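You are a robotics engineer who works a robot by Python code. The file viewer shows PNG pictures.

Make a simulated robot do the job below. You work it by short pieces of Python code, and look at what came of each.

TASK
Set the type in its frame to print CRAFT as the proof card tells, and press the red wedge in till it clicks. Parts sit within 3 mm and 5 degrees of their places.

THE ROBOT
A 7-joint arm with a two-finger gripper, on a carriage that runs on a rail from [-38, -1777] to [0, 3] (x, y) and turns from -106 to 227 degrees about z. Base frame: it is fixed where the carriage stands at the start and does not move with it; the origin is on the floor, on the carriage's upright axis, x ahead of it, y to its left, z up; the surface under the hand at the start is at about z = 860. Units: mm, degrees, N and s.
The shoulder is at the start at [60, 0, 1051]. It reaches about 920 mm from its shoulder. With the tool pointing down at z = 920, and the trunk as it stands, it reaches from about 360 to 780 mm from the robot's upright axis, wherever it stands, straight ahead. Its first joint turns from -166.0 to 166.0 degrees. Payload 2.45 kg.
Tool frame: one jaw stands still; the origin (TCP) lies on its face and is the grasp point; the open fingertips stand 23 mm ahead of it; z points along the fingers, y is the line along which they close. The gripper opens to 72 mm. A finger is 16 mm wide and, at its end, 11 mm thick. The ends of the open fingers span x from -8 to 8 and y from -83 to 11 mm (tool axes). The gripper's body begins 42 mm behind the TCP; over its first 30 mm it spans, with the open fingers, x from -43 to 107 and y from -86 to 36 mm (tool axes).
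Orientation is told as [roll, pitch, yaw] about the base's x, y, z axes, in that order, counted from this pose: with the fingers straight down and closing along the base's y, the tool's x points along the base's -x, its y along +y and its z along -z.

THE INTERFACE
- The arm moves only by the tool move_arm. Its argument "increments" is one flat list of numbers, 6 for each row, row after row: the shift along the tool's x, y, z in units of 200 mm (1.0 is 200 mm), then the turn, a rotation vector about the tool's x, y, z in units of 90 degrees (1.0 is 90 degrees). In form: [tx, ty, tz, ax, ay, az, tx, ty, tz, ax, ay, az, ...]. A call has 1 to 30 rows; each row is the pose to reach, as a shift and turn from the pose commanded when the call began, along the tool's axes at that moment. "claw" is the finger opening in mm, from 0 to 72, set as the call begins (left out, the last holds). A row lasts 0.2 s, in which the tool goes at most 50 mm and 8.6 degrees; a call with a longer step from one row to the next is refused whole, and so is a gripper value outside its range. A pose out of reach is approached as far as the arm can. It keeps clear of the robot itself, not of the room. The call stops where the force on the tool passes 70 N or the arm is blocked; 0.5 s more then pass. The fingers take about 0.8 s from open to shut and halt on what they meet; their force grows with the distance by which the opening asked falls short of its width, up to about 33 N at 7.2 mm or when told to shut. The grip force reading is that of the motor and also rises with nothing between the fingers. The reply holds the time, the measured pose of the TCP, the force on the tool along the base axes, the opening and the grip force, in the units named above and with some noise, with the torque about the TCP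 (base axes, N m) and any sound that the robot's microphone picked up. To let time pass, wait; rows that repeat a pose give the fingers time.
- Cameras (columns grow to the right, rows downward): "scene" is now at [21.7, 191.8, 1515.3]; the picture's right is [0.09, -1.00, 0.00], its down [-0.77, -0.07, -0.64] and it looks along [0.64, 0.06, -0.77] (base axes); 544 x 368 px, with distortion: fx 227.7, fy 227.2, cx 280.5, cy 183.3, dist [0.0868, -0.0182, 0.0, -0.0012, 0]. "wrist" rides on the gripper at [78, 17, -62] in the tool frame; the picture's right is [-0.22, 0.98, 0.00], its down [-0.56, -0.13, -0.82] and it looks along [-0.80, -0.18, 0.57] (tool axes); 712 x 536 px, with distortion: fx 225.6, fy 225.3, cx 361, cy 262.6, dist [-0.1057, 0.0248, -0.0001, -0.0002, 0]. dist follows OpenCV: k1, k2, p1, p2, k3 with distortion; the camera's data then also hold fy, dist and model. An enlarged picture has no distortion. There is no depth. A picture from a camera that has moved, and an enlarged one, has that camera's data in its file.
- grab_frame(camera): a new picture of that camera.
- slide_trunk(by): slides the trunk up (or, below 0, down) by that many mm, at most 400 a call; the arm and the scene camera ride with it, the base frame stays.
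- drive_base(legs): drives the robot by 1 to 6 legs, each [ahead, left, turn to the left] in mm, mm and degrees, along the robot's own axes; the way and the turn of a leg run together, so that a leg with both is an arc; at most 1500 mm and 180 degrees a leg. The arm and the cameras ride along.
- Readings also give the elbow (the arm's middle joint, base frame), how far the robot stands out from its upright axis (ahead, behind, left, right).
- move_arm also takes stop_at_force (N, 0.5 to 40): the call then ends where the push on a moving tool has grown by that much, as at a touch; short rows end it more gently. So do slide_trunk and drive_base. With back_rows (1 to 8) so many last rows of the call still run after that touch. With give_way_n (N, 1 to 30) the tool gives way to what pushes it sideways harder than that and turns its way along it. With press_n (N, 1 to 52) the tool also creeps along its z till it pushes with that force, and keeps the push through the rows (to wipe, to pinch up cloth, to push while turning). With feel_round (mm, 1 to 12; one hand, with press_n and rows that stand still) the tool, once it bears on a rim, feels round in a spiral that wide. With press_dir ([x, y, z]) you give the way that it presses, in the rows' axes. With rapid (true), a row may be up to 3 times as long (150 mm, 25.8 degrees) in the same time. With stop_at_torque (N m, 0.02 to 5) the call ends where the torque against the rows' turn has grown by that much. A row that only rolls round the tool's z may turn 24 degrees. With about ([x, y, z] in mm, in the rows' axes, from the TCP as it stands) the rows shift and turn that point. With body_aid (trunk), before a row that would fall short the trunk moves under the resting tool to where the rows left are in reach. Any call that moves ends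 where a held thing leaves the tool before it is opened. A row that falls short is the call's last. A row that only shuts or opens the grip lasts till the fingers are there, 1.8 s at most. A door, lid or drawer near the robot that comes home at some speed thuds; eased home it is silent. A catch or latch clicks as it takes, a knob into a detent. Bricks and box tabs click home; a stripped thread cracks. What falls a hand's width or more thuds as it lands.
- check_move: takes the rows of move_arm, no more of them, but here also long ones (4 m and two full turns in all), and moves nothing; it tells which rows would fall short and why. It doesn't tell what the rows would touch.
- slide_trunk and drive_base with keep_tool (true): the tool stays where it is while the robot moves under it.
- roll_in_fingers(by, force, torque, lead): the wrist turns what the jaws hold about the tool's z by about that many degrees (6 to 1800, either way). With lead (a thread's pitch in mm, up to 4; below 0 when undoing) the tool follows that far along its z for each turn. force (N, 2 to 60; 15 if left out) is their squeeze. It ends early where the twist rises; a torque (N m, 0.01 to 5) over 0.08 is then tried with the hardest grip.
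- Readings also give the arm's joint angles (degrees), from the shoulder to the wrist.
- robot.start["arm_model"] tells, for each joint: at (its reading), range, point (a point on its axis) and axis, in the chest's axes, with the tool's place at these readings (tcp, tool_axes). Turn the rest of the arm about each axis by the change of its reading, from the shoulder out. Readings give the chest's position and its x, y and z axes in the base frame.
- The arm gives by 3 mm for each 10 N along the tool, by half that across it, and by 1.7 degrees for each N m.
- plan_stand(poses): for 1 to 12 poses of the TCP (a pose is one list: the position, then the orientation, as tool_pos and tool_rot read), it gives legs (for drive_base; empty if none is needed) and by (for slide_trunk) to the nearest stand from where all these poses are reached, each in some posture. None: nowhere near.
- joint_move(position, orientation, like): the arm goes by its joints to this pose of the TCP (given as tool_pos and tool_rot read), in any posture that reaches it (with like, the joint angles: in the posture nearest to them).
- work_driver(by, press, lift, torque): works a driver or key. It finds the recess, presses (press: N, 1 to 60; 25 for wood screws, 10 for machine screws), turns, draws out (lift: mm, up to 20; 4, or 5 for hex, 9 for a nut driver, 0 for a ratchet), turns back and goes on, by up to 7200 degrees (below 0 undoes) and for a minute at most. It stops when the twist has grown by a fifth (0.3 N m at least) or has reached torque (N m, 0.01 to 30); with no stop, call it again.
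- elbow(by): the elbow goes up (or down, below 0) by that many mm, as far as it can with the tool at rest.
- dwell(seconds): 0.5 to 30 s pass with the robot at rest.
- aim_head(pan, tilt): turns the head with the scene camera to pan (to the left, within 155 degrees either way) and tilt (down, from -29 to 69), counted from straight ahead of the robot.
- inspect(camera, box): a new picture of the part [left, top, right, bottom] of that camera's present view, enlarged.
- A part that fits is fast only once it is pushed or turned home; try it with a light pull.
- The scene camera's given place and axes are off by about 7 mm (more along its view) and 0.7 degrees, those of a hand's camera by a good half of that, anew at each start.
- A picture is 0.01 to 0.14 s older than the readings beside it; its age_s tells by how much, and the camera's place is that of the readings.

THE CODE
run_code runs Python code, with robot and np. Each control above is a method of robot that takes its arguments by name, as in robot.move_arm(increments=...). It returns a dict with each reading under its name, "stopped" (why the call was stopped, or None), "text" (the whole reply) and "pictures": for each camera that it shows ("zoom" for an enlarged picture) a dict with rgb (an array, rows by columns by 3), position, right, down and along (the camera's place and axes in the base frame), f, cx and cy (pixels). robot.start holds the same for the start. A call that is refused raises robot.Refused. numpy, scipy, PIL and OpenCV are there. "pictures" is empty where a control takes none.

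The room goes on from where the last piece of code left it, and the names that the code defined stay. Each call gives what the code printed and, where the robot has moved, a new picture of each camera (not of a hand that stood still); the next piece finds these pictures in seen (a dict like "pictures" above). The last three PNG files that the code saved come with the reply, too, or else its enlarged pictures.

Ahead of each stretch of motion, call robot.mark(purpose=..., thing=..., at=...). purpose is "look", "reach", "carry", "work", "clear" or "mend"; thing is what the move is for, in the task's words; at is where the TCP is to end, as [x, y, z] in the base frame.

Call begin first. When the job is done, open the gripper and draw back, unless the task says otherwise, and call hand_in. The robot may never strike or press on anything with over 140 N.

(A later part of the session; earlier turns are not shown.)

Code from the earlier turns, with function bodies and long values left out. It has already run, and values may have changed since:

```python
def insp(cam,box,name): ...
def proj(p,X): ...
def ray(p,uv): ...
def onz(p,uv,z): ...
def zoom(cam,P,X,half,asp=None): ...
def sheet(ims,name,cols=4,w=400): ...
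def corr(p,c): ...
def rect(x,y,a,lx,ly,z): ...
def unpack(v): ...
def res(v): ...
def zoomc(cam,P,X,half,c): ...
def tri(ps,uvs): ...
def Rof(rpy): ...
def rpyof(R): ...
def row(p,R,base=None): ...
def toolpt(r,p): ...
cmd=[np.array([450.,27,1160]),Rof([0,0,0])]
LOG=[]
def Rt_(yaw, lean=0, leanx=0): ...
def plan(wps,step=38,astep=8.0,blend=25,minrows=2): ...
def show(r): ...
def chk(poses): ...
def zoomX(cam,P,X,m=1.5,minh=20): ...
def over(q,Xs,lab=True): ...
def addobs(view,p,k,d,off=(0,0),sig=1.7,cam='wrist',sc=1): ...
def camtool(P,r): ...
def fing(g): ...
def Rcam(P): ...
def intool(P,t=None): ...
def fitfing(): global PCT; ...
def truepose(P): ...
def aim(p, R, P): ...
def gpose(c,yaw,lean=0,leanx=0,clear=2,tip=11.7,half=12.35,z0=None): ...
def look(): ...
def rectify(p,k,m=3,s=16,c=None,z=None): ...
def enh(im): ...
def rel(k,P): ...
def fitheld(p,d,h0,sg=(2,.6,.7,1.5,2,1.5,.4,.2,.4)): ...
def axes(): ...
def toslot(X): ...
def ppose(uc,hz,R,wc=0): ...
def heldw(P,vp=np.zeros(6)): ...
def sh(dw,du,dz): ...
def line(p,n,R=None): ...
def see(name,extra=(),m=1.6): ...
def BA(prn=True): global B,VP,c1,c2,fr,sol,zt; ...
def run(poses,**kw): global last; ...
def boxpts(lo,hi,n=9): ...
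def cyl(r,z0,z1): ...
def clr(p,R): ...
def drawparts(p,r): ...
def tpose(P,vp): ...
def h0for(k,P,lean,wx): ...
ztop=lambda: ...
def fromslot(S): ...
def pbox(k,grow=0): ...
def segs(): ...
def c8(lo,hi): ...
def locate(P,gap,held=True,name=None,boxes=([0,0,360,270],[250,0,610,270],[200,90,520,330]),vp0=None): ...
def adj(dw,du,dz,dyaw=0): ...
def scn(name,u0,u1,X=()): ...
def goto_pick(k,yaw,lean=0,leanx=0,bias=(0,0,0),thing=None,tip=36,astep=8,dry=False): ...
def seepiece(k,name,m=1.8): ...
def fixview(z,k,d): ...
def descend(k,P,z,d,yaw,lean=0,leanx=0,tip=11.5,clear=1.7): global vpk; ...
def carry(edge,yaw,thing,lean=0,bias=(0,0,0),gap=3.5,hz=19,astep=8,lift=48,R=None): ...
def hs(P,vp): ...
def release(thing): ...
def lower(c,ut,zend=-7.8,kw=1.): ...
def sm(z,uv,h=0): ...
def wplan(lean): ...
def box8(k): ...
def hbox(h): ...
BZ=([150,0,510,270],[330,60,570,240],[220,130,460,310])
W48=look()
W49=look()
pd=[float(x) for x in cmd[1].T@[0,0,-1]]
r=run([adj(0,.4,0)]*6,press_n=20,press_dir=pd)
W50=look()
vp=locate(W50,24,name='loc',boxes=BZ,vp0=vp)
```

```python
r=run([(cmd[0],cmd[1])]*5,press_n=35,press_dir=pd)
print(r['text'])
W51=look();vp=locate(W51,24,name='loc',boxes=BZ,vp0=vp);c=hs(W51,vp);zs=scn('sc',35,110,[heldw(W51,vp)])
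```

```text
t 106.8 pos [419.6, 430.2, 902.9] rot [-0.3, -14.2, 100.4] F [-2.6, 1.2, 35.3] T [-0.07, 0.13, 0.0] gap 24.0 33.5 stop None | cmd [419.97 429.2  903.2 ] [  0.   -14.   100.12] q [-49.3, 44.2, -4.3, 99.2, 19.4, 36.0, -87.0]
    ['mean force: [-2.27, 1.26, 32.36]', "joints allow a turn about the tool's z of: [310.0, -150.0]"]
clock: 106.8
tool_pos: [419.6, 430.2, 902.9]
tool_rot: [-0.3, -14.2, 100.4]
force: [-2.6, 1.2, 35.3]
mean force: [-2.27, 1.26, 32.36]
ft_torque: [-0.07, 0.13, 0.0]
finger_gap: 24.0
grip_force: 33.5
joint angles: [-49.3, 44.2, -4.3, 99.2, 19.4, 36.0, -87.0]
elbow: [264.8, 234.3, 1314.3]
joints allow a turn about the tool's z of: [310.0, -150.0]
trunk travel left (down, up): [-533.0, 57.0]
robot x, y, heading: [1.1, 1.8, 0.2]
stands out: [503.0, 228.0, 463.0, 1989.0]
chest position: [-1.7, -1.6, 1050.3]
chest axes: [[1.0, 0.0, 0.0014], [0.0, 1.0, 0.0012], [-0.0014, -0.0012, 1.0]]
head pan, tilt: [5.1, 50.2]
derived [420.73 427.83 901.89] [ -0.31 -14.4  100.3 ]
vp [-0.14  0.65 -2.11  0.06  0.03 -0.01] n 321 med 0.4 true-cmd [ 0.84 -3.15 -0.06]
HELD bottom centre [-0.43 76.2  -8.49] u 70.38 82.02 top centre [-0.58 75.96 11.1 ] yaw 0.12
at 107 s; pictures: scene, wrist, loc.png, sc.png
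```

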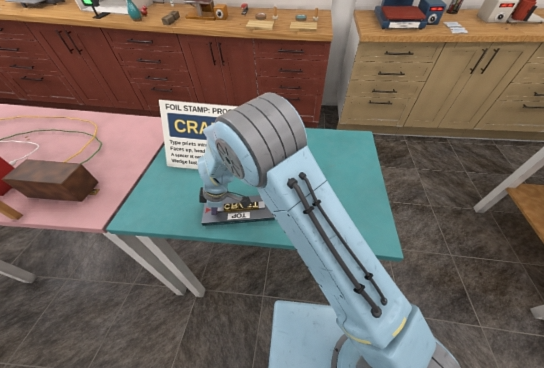

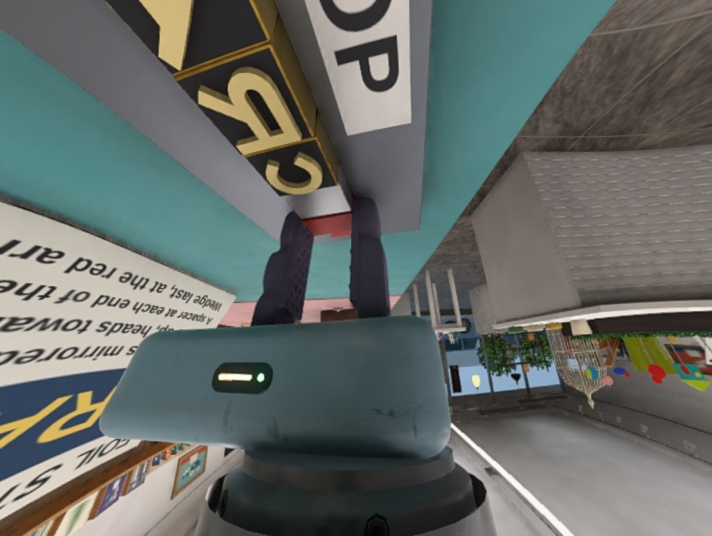

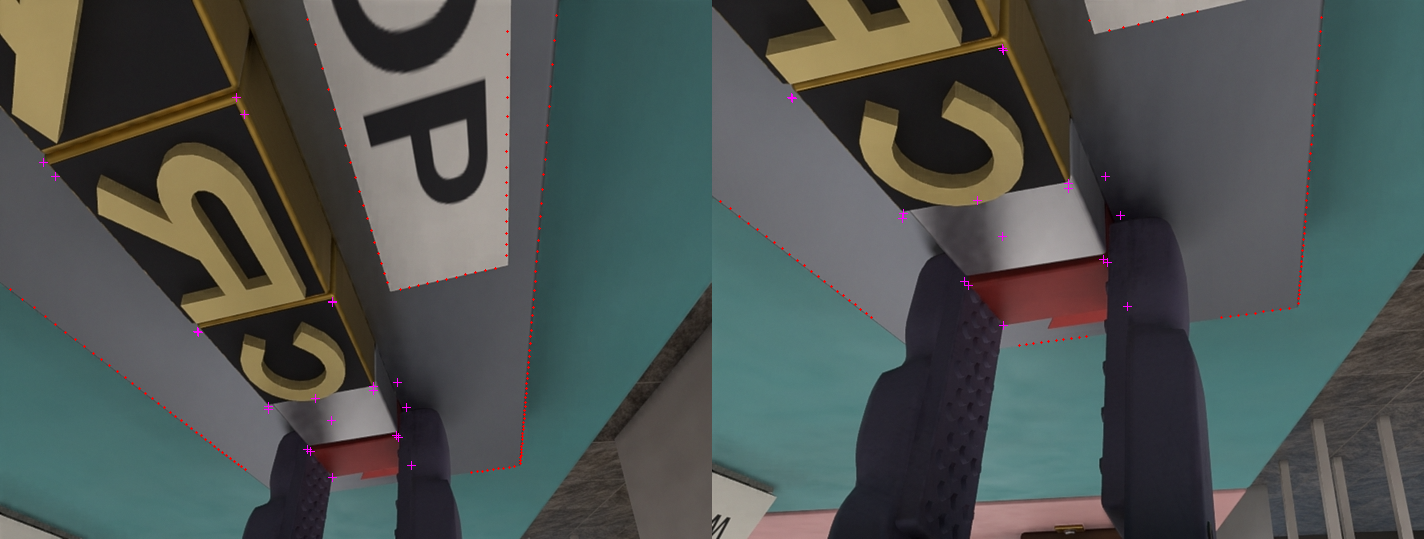

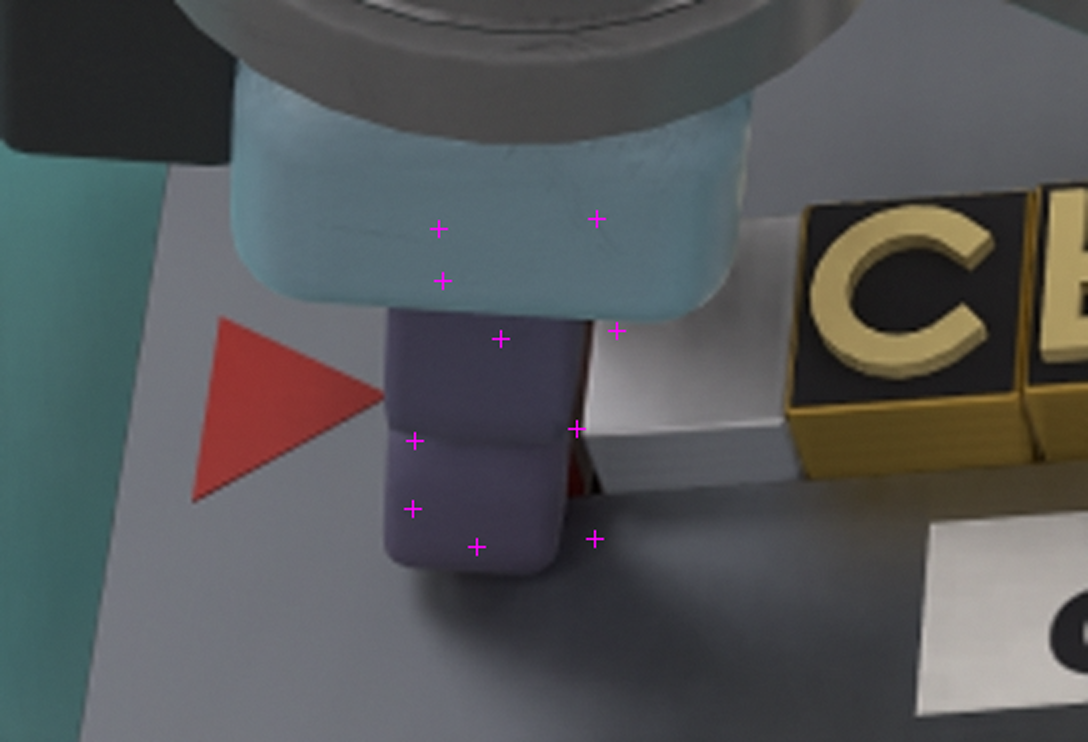

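```python
r=run([(cmd[0],cmd[1])]*4,press_n=1,press_dir=pd)
cmd[0]=np.array([419.97,429.2,902.6])
r=run([adj(0,0,1),adj(0,0,2),adj(0,0,3)],stop_at_force=4)
print(r['text'])
W52=look();vp=locate(W52,24,name='loc',boxes=BZ);c=hs(W52,vp);zs=scn('sc',35,125,[heldw(W52,vp)])
```

```text
t 107.9 pos [419.6, 430.0, 901.8] rot [0.0, -13.9, 100.1] F [0.5, 0.1, -0.2] T [-0.01, 0.01, -0.01] gap 24.0 33.1 stop None | cmd [419.97 429.2  903.2 ] [  0.   -14.   100.12] q [-49.5, 44.0, -4.5, 99.3, 18.7, 36.6, -86.5]
    ['mean force: [-0.45, 1.75, 8.55]', "joints allow a turn about the tool's z of: [310.0, -150.0]"]
t 109.0 pos [420.0, 429.7, 903.6] rot [-0.1, -13.9, 100.2] F [-0.3, 1.3, 0.4] T [0.03, 0.03, -0.02] gap 24.0 33.2 stop stopped in row 3: the force on the tool changed by as much as was asked; the commanded pose now lies on the row's line, as far along as the tool got | cmd [419.97 429.2  904.6 ] [  0.   -14.   100.12] q [-49.5, 43.9, -4.4, 99.3, 18.7, 36.6, -86.5]
    ["joints allow a turn about the tool's z of: [310.0, -150.0]", "stopped in row 3: the force on the tool changed by as much as was asked; the commanded pose now lies on the row's line, as far along as the tool got"]
clock: 109.0
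tool_pos: [420.0, 429.7, 903.6]
tool_rot: [-0.1, -13.9, 100.2]
force: [-0.3, 1.3, 0.4]
ft_torque: [0.03, 0.03, -0.02]
finger_gap: 24.0
grip_force: 33.2
joint angles: [-49.5, 43.9, -4.4, 99.3, 18.7, 36.6, -86.5]
elbow: [261.4, 233.9, 1313.0]
joints allow a turn about the tool's z of: [310.0, -150.0]
trunk travel left (down, up): [-533.0, 57.0]
robot x, y, heading: [1.1, 1.7, 0.2]
stands out: [504.0, 228.0, 463.0, 1989.0]
chest position: [0.5, 0.3, 1050.0]
chest axes: [[1.0, 0.0, 0.0001], [0.0, 1.0, 0.0], [-0.0001, 0.0, 1.0]]
head pan, tilt: [5.1, 50.2]
stopped in row 3: the force on the tool changed by as much as was asked; the commanded pose now lies on the row's line, as far along as the tool got
derived [420.07 426.18 904.2 ] [ -0.08 -13.8  100.22]
vp [-1.07 -0.1  -0.6   0.02  0.05  0.02] n 323 med 0.39 true-cmd [ 1.06 -3.66 -0.35]
HELD bottom centre [-0.45 75.32 -7.48] u 69.5 81.14 top centre [-0.52 75.27 12.11] yaw 0.11
at 109 s; pictures: scene, wrist, loc.png, sc.png
```

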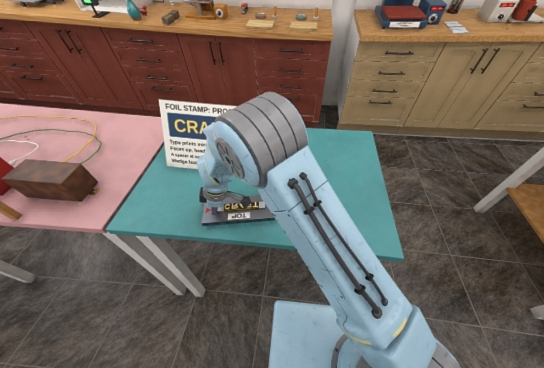

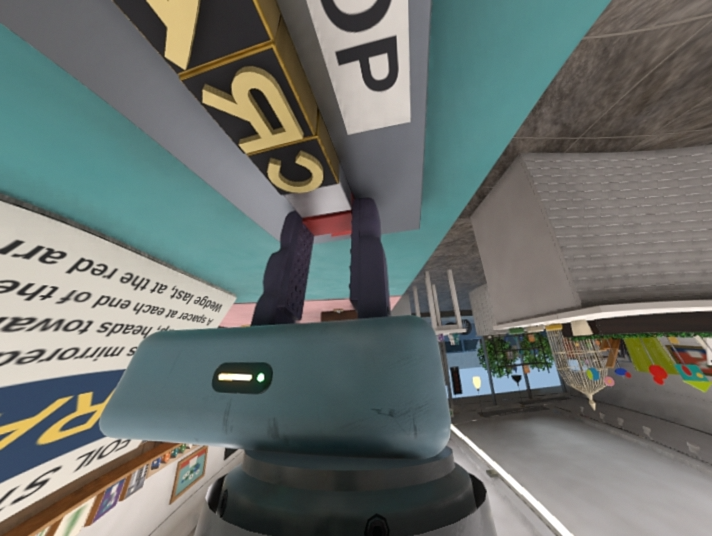

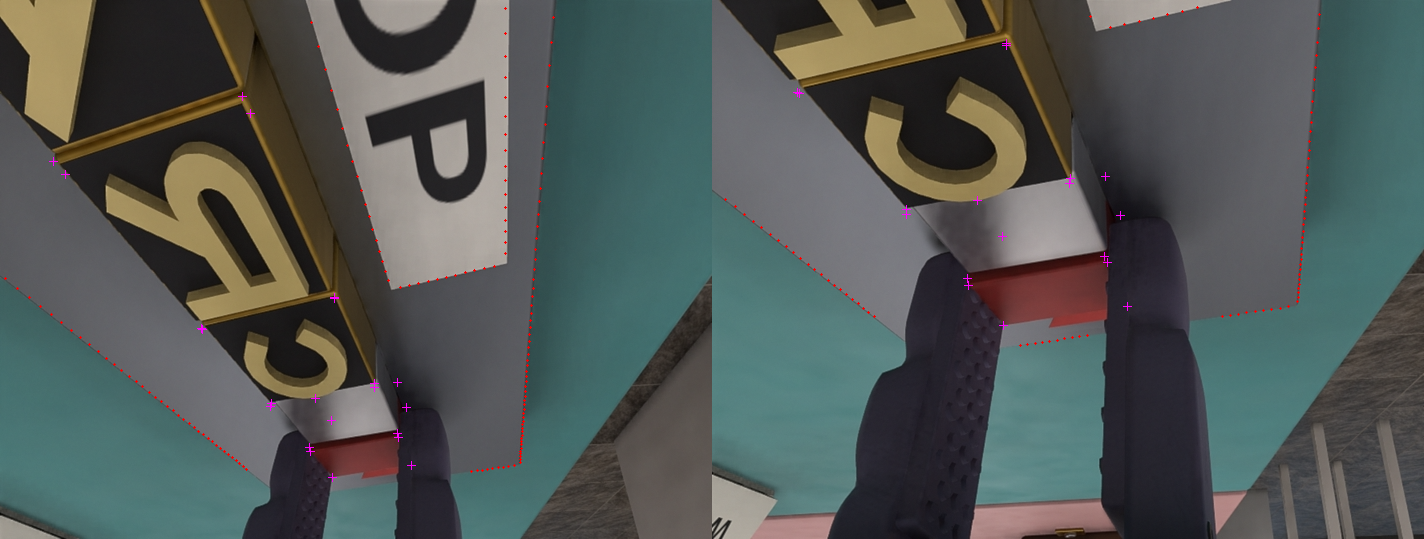

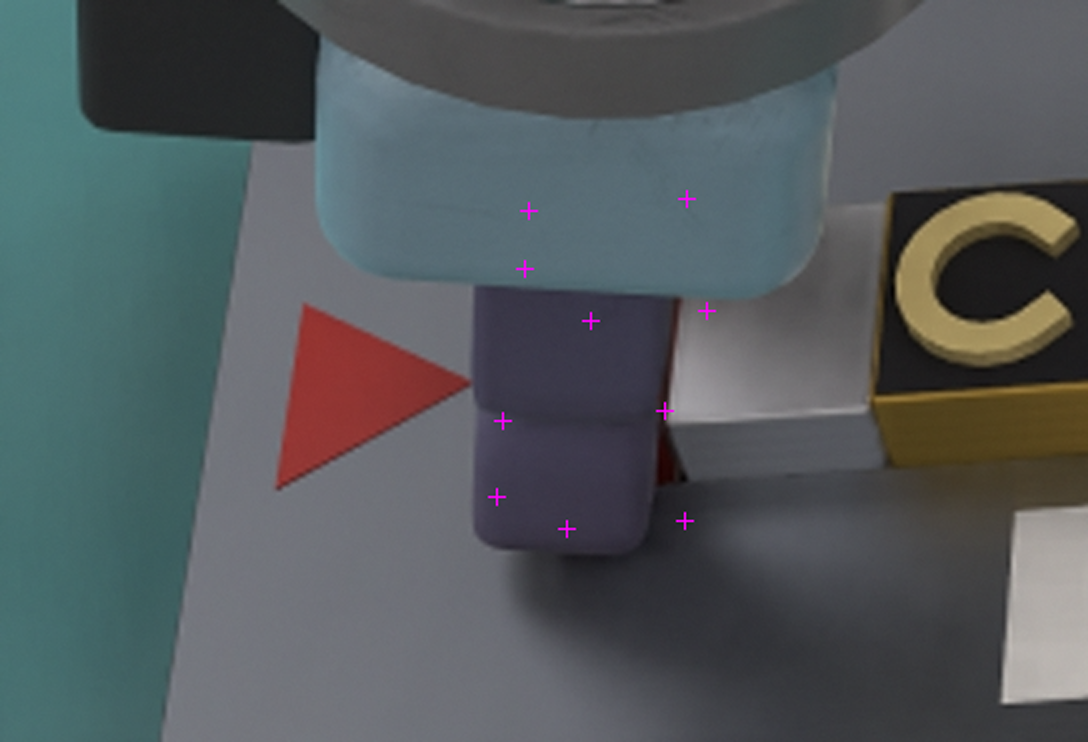

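```python
for l in LOG:
    if 'sound' in l[0]['text'] or 'click' in l[0]['text']: print('LOG',l[0]['text'])
r=run([adj(0,0,1.2),adj(0,0,2.3),adj(0,0,2.3)])
W53=look();vp=locate(W53,24,name='loc',boxes=BZ);c=hs(W53,vp);zs=scn('sc',35,125,[heldw(W53,vp)])
```

```text
t 109.7 pos [419.9, 429.5, 904.3] rot [0.0, -13.9, 100.2] F [0.0, 0.7, 0.2] T [0.05, 0.01, 0.01] gap 24.0 33.3 stop None | cmd [419.97 429.2  906.9 ] [  0.   -14.   100.12] q [-49.5, 43.8, -4.5, 99.2, 18.5, 36.8, -86.5]
    ["joints allow a turn about the tool's z of: [310.0, -150.0]"]
derived [421.49 425.52 906.1 ] [ -0.13 -13.85 100.18]
vp [ 0.36 -0.73  0.34  0.05  0.09  0.04] n 309 med 0.45 true-cmd [ 0.95 -3.64 -1.66]
HELD bottom centre [-0.54 75.37 -6.49] u 69.56 81.19 top centre [-0.61 75.31 13.1 ] yaw 0.08
at 110 s; pictures: scene, wrist, loc.png, sc.png
```

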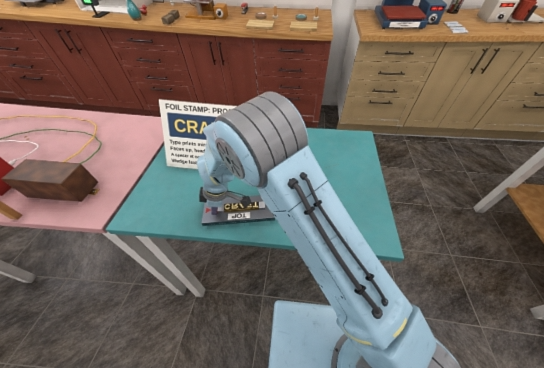

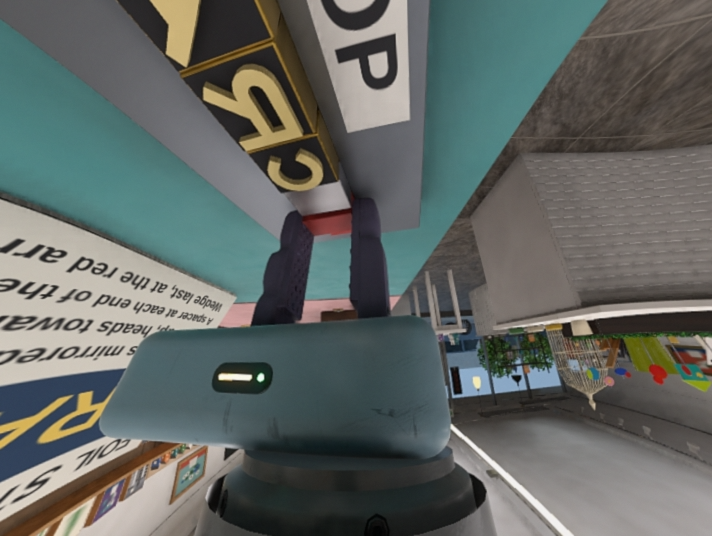

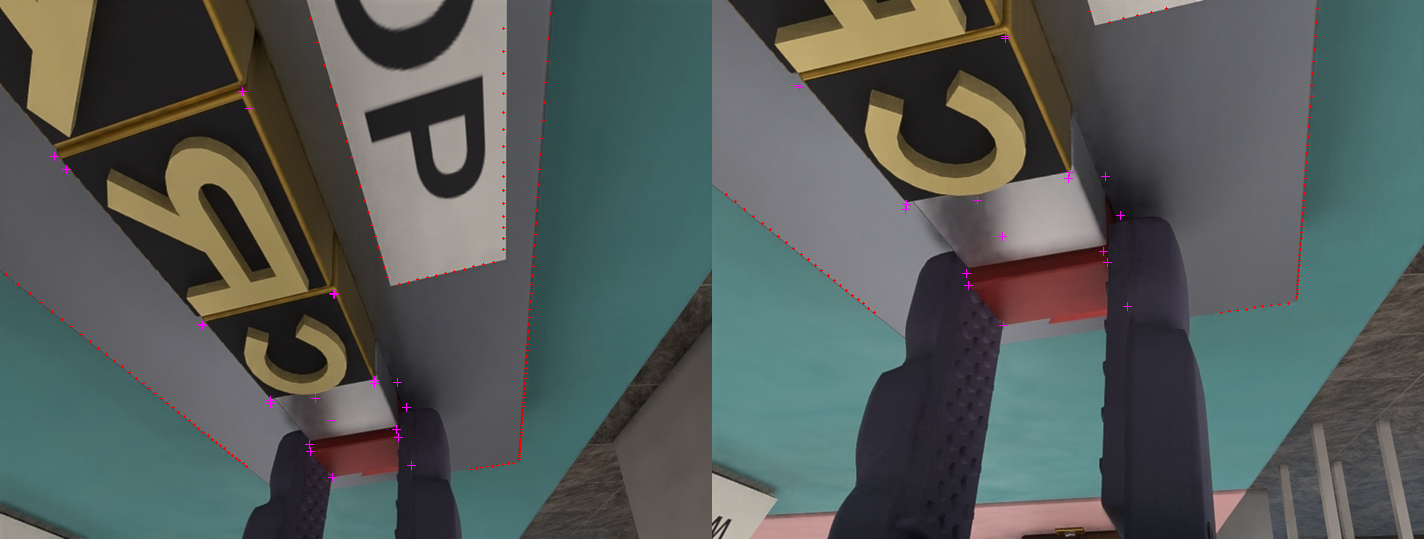

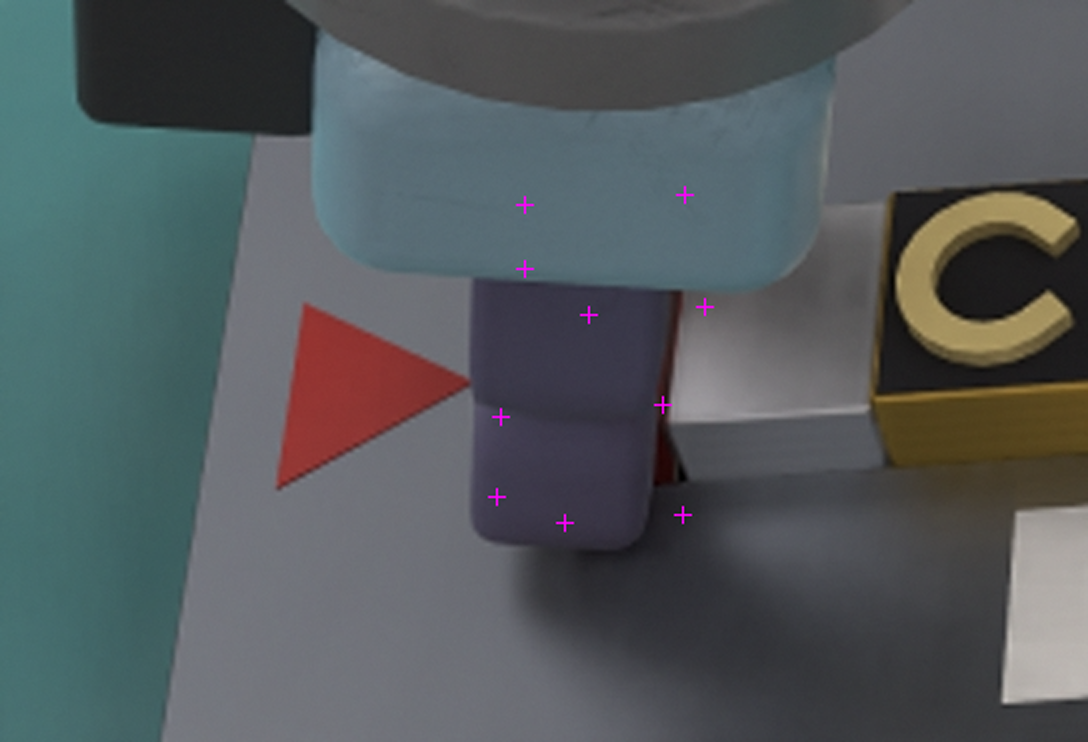

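```python
robot.mark(purpose='mend',thing='red wedge',at=[*map(float,cmd[0]+[0,0,9])])
r=run([adj(0,.5,4),adj(0,1,12),adj(0,1,20),adj(0,1,22),adj(0,1,15),adj(0,1,9)])
W54=look();vp=locate(W54,24,name='loc',boxes=BZ);c=hs(W54,vp);zs=scn('sc',35,125,[heldw(W54,vp)])
```

```text
t 111.3 pos [421.2, 432.2, 912.6] rot [0.0, -13.8, 100.2] F [-0.6, 0.6, -0.1] T [0.01, 0.0, 0.01] gap 24.0 32.5 stop None | cmd [419.8  430.19 915.9 ] [  0.   -14.   100.12] q [-49.7, 43.1, -4.7, 98.7, 17.2, 38.2, -85.8]
    ["joints allow a turn about the tool's z of: [340.0, -140.0]"]
derived [421.38 428.07 914.58] [  0.05 -13.81 100.2 ]
vp [-0.55 -0.28 -1.09  0.05  0.06 -0.01] n 299 med 0.38 true-cmd [ 1.99 -3.29 -1.28]
HELD bottom centre [ 0.46 76.52  2.86] u 70.7 82.34 top centre [ 0.43 76.48 22.45] yaw 0.13
at 111 s; pictures: scene, wrist, loc.png, sc.png
```

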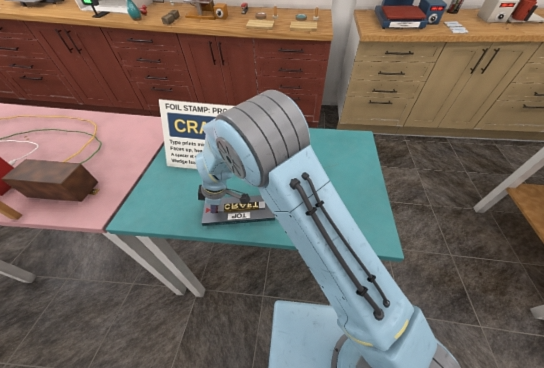

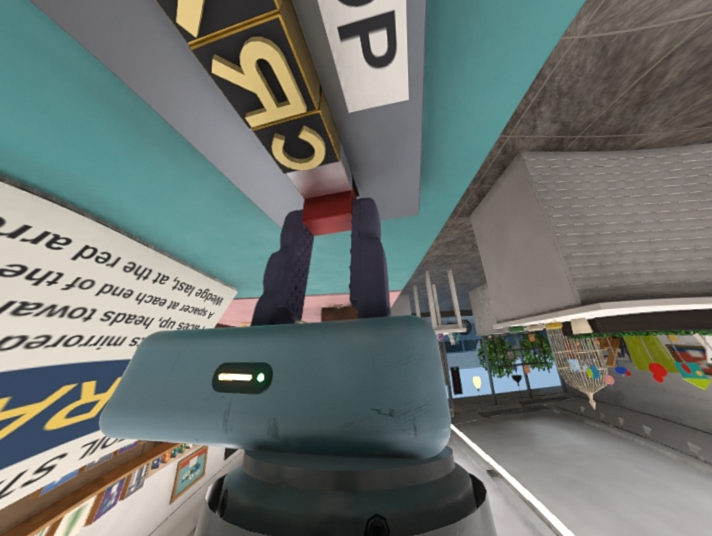

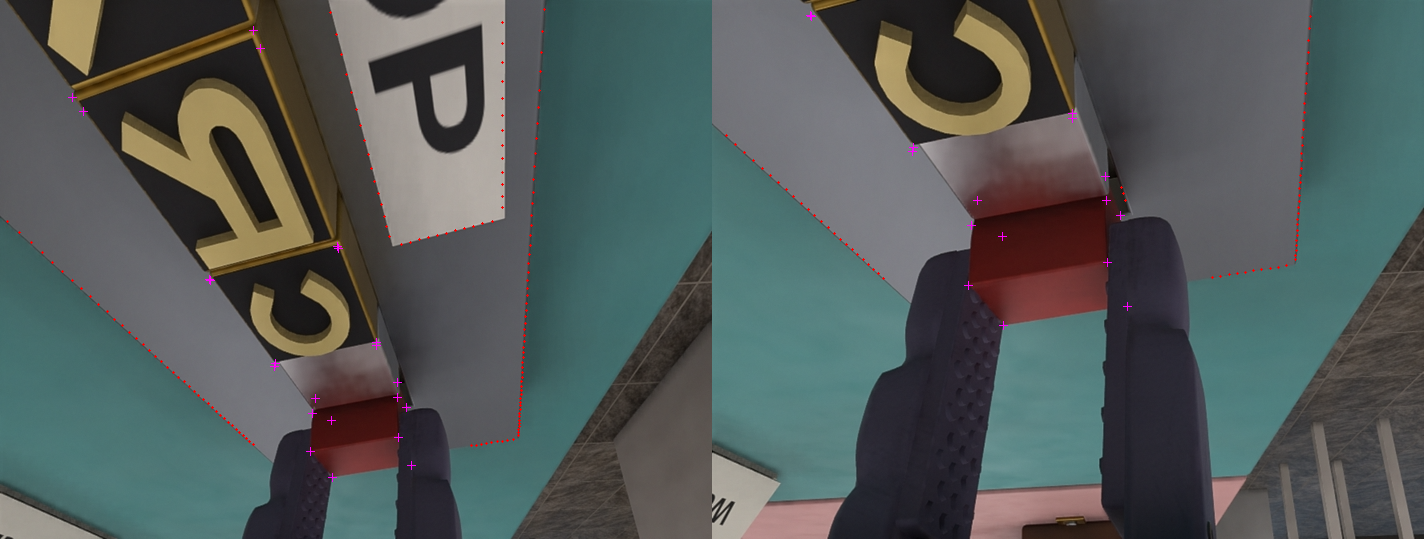

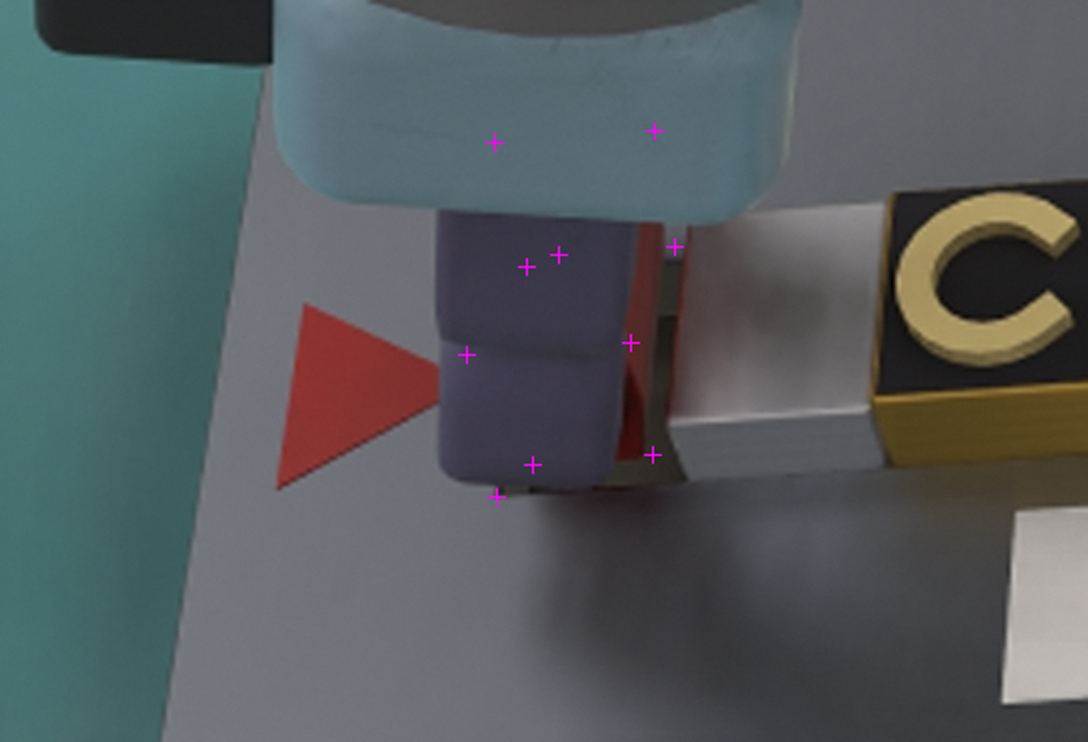

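```python
robot.mark(purpose='work',thing='red wedge',at=[*map(float,cmd[0]-[0,0,12])])
r=run([adj(-.9,0,-.2),adj(-.9,0,-3),adj(-.9,0,-6.5),adj(-.9,0,-10.2)],stop_at_force=6)
W55=look();vp=locate(W55,24,name='loc',boxes=BZ);c=hs(W55,vp);zs=scn('sc',35,125,[heldw(W55,vp)])
```

```text
t 112.6 pos [418.6, 432.2, 913.5] rot [-0.1, -13.9, 100.2] F [-0.9, 0.3, -0.3] T [0.02, 0.03, 0.0] gap 24.0 32.9 stop stopped in row 4: the force on the tool changed by as much as was asked; the commanded pose now lies on the row's line, as far along as the tool got | cmd [418.91 430.03 909.4 ] [  0.   -14.   100.12] q [-49.8, 43.1, -4.5, 99.0, 17.4, 37.7, -85.5]
    ["joints allow a turn about the tool's z of: [340.0, -150.0]", "stopped in row 4: the force on the tool changed by as much as was asked; the commanded pose now lies on the row's line, as far along as the tool got"]
derived [420.03 428.26 913.48] [ -0.02 -13.92 100.2 ]
vp [ 0.53 -0.42 -0.51  0.07  0.07 -0.02] n 288 med 0.37 true-cmd [ 0.42 -2.42  3.79]
HELD bottom centre [-1.8  77.7   1.45] u 71.87 83.52 top centre [-1.85 77.62 21.04] yaw 0.14
at 113 s; pictures: scene, wrist, loc.png, sc.png
```

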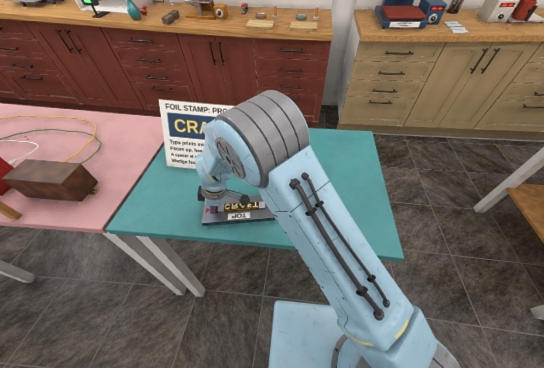

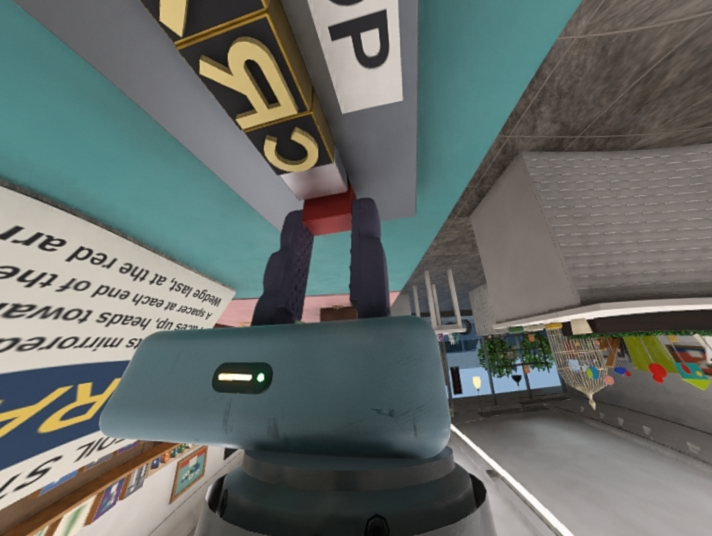

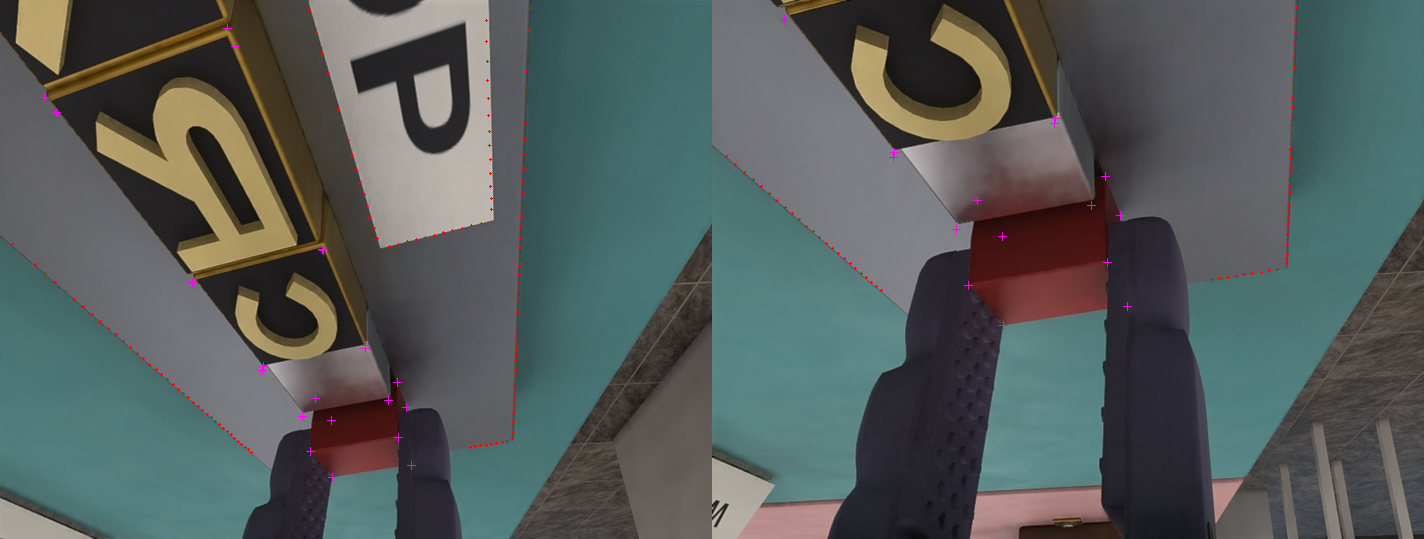

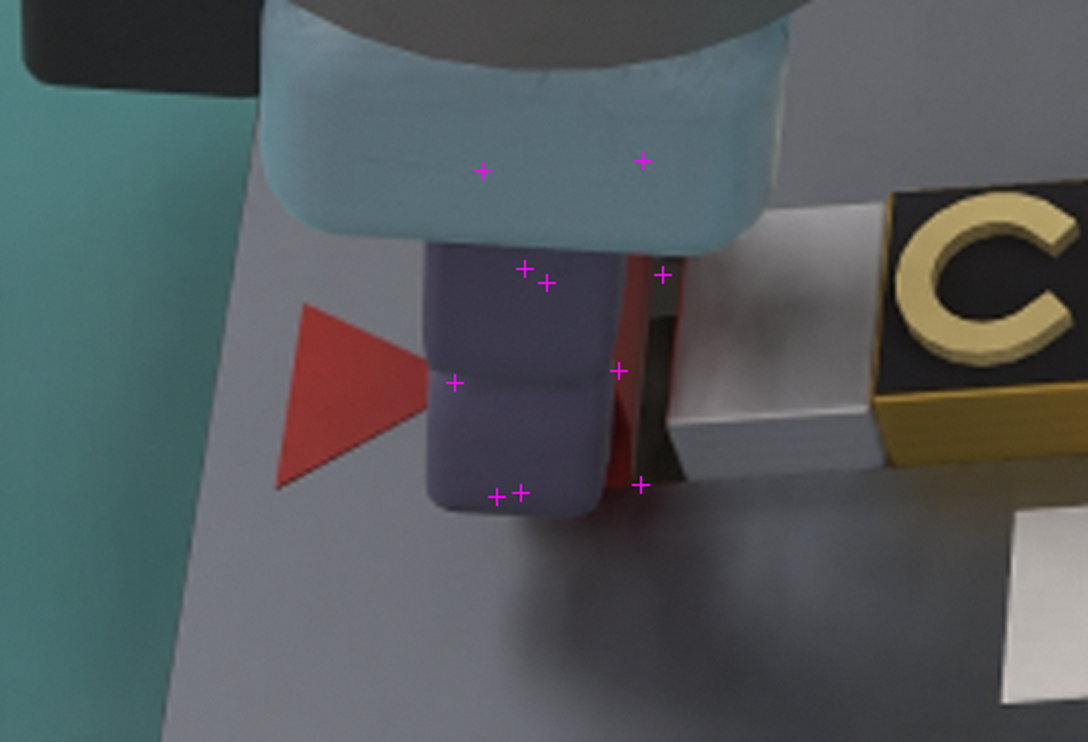

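```python
cmd[0][2]=913.2
r=run([adj(.5,-.3,-.2),adj(1,-.6,-.8),adj(1.4,-.8,-1.4),adj(1.4,-.8,-4.5),adj(1.3,-.8,-8.6)],stop_at_force=7)
W56=look();vp=locate(W56,24,name='loc',boxes=BZ);c=hs(W56,vp);zs=scn('sc',35,125,[heldw(W56,vp)])
```

```text
t 114.1 pos [420.9, 430.6, 904.5] rot [0.0, -13.9, 100.2] F [-0.7, -0.3, -0.2] T [-0.07, 0.02, 0.02] gap 24.0 32.8 stop None | cmd [420.33 429.47 904.6 ] [  0.   -14.   100.12] q [-49.2, 43.9, -3.9, 99.0, 17.8, 36.7, -85.7]
    ["joints allow a turn about the tool's z of: [310.0, -150.0]"]
derived [421.64 426.72 904.8 ] [ -0.09 -13.86 100.24]
vp [ 0.32 -0.03 -0.42  0.05  0.05  0.02] n 307 med 0.47 true-cmd [ 0.88 -3.17  0.27]
HELD bottom centre [-0.14 76.06 -6.86] u 70.24 81.88 top centre [-0.21 76.   12.73] yaw 0.13
at 114 s; pictures: scene, wrist, loc.png, sc.png
```

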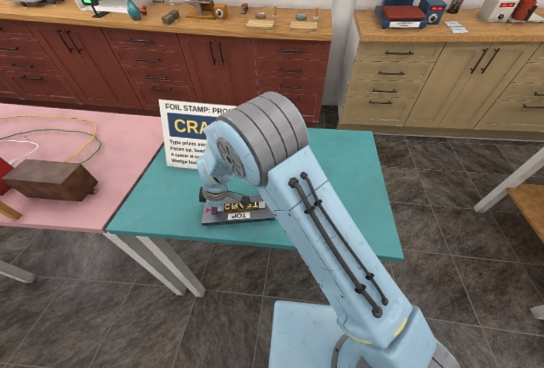

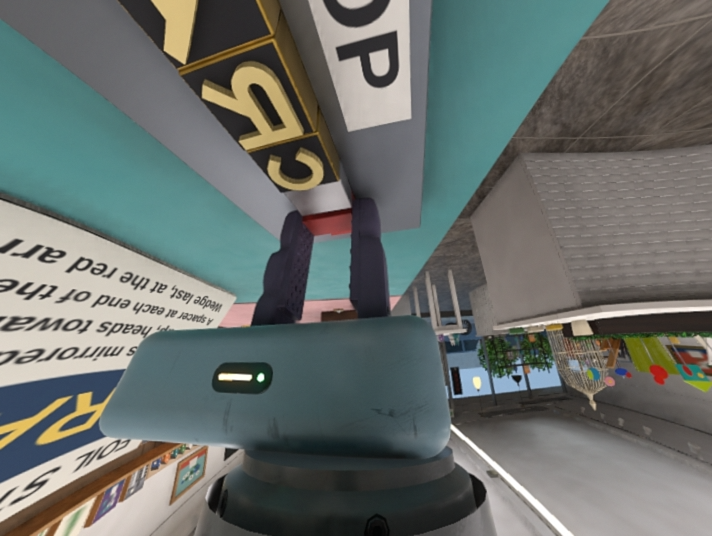

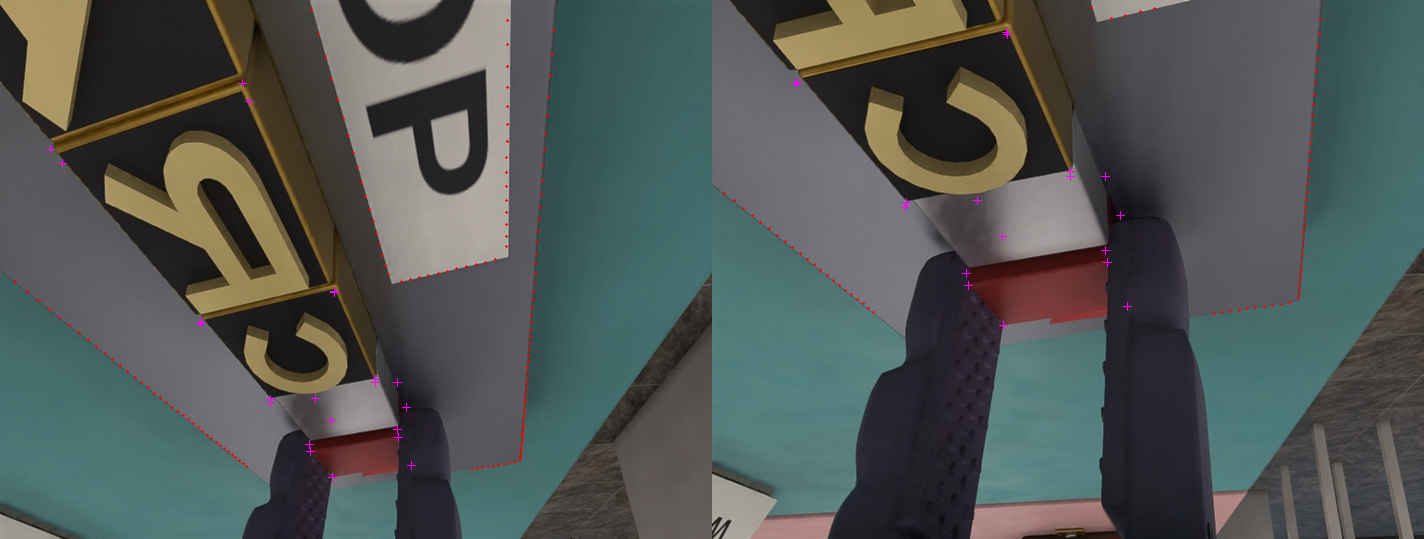

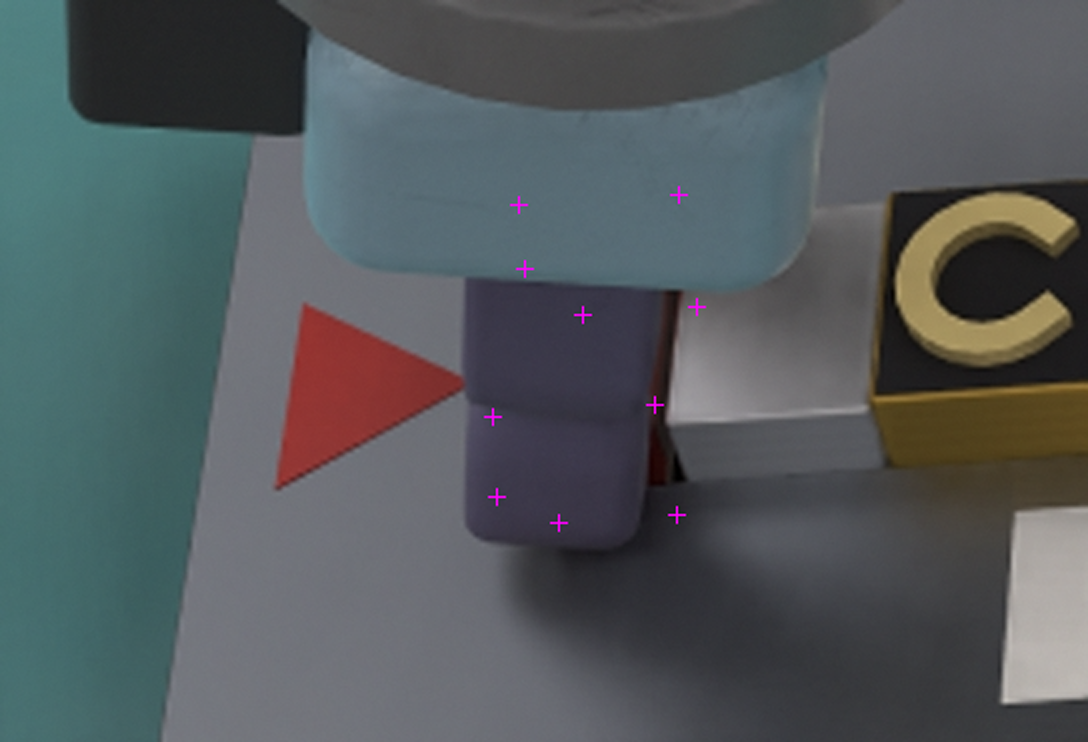

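```python
r=run([adj(0,0,-1.8)])
P=look();vp=locate(P,24,boxes=BZ)
r=run([(cmd[0],cmd[1])]*5,press_n=25,press_dir=pd)
P=look();vp=locate(P,24,name='loc',boxes=BZ);zs=scn('sc',35,125,[heldw(P,vp)])
```

```text
t 114.5 pos [420.4, 430.0, 904.5] rot [-0.1, -13.9, 100.2] F [0.1, -1.4, 1.6] T [-0.04, 0.01, 0.0] gap 24.0 33.4 stop None | cmd [420.33 429.47 902.8 ] [  0.   -14.   100.12] q [-49.2, 44.0, -3.9, 99.1, 17.8, 36.5, -85.7]
    ["joints allow a turn about the tool's z of: [310.0, -150.0]"]
derived [421.27 426.84 903.03] [ -0.02 -13.89 100.17]
vp [-0.04  1.03 -0.88  0.05  0.05 -0.01] n 316 med 0.43 true-cmd [ 0.94 -3.11  1.43]
HELD bottom centre [-0.1  76.11 -7.51] u 70.3 81.92 top centre [-0.15 76.04 12.08] yaw 0.09
t 115.7 pos [419.1, 430.8, 902.4] rot [-0.1, -13.9, 100.2] F [-1.8, -0.7, 25.2] T [-0.21, 0.13, -0.01] gap 24.0 32.7 stop None | cmd [420.33 429.47 902.8 ] [  0.   -14.   100.12] q [-49.1, 44.3, -3.7, 98.9, 17.8, 36.4, -85.6]
    ['mean force: [-1.45, -0.13, 19.6]', "joints allow a turn about the tool's z of: [310.0, -150.0]", 'heard: snap']
derived [420.57 427.54 902.54] [ -0.05 -13.89 100.26]
vp [-0.34  0.26 -1.35  0.05  0.02  0.  ] n 326 med 0.39 true-cmd [ 0.54 -3.13  0.39]
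HELD bottom centre [-0.48 76.18 -8.54] u 70.35 82.0 top centre [-0.54 76.11 11.05] yaw 0.13
at 116 s; pictures: scene, wrist, loc.png, sc.png
```

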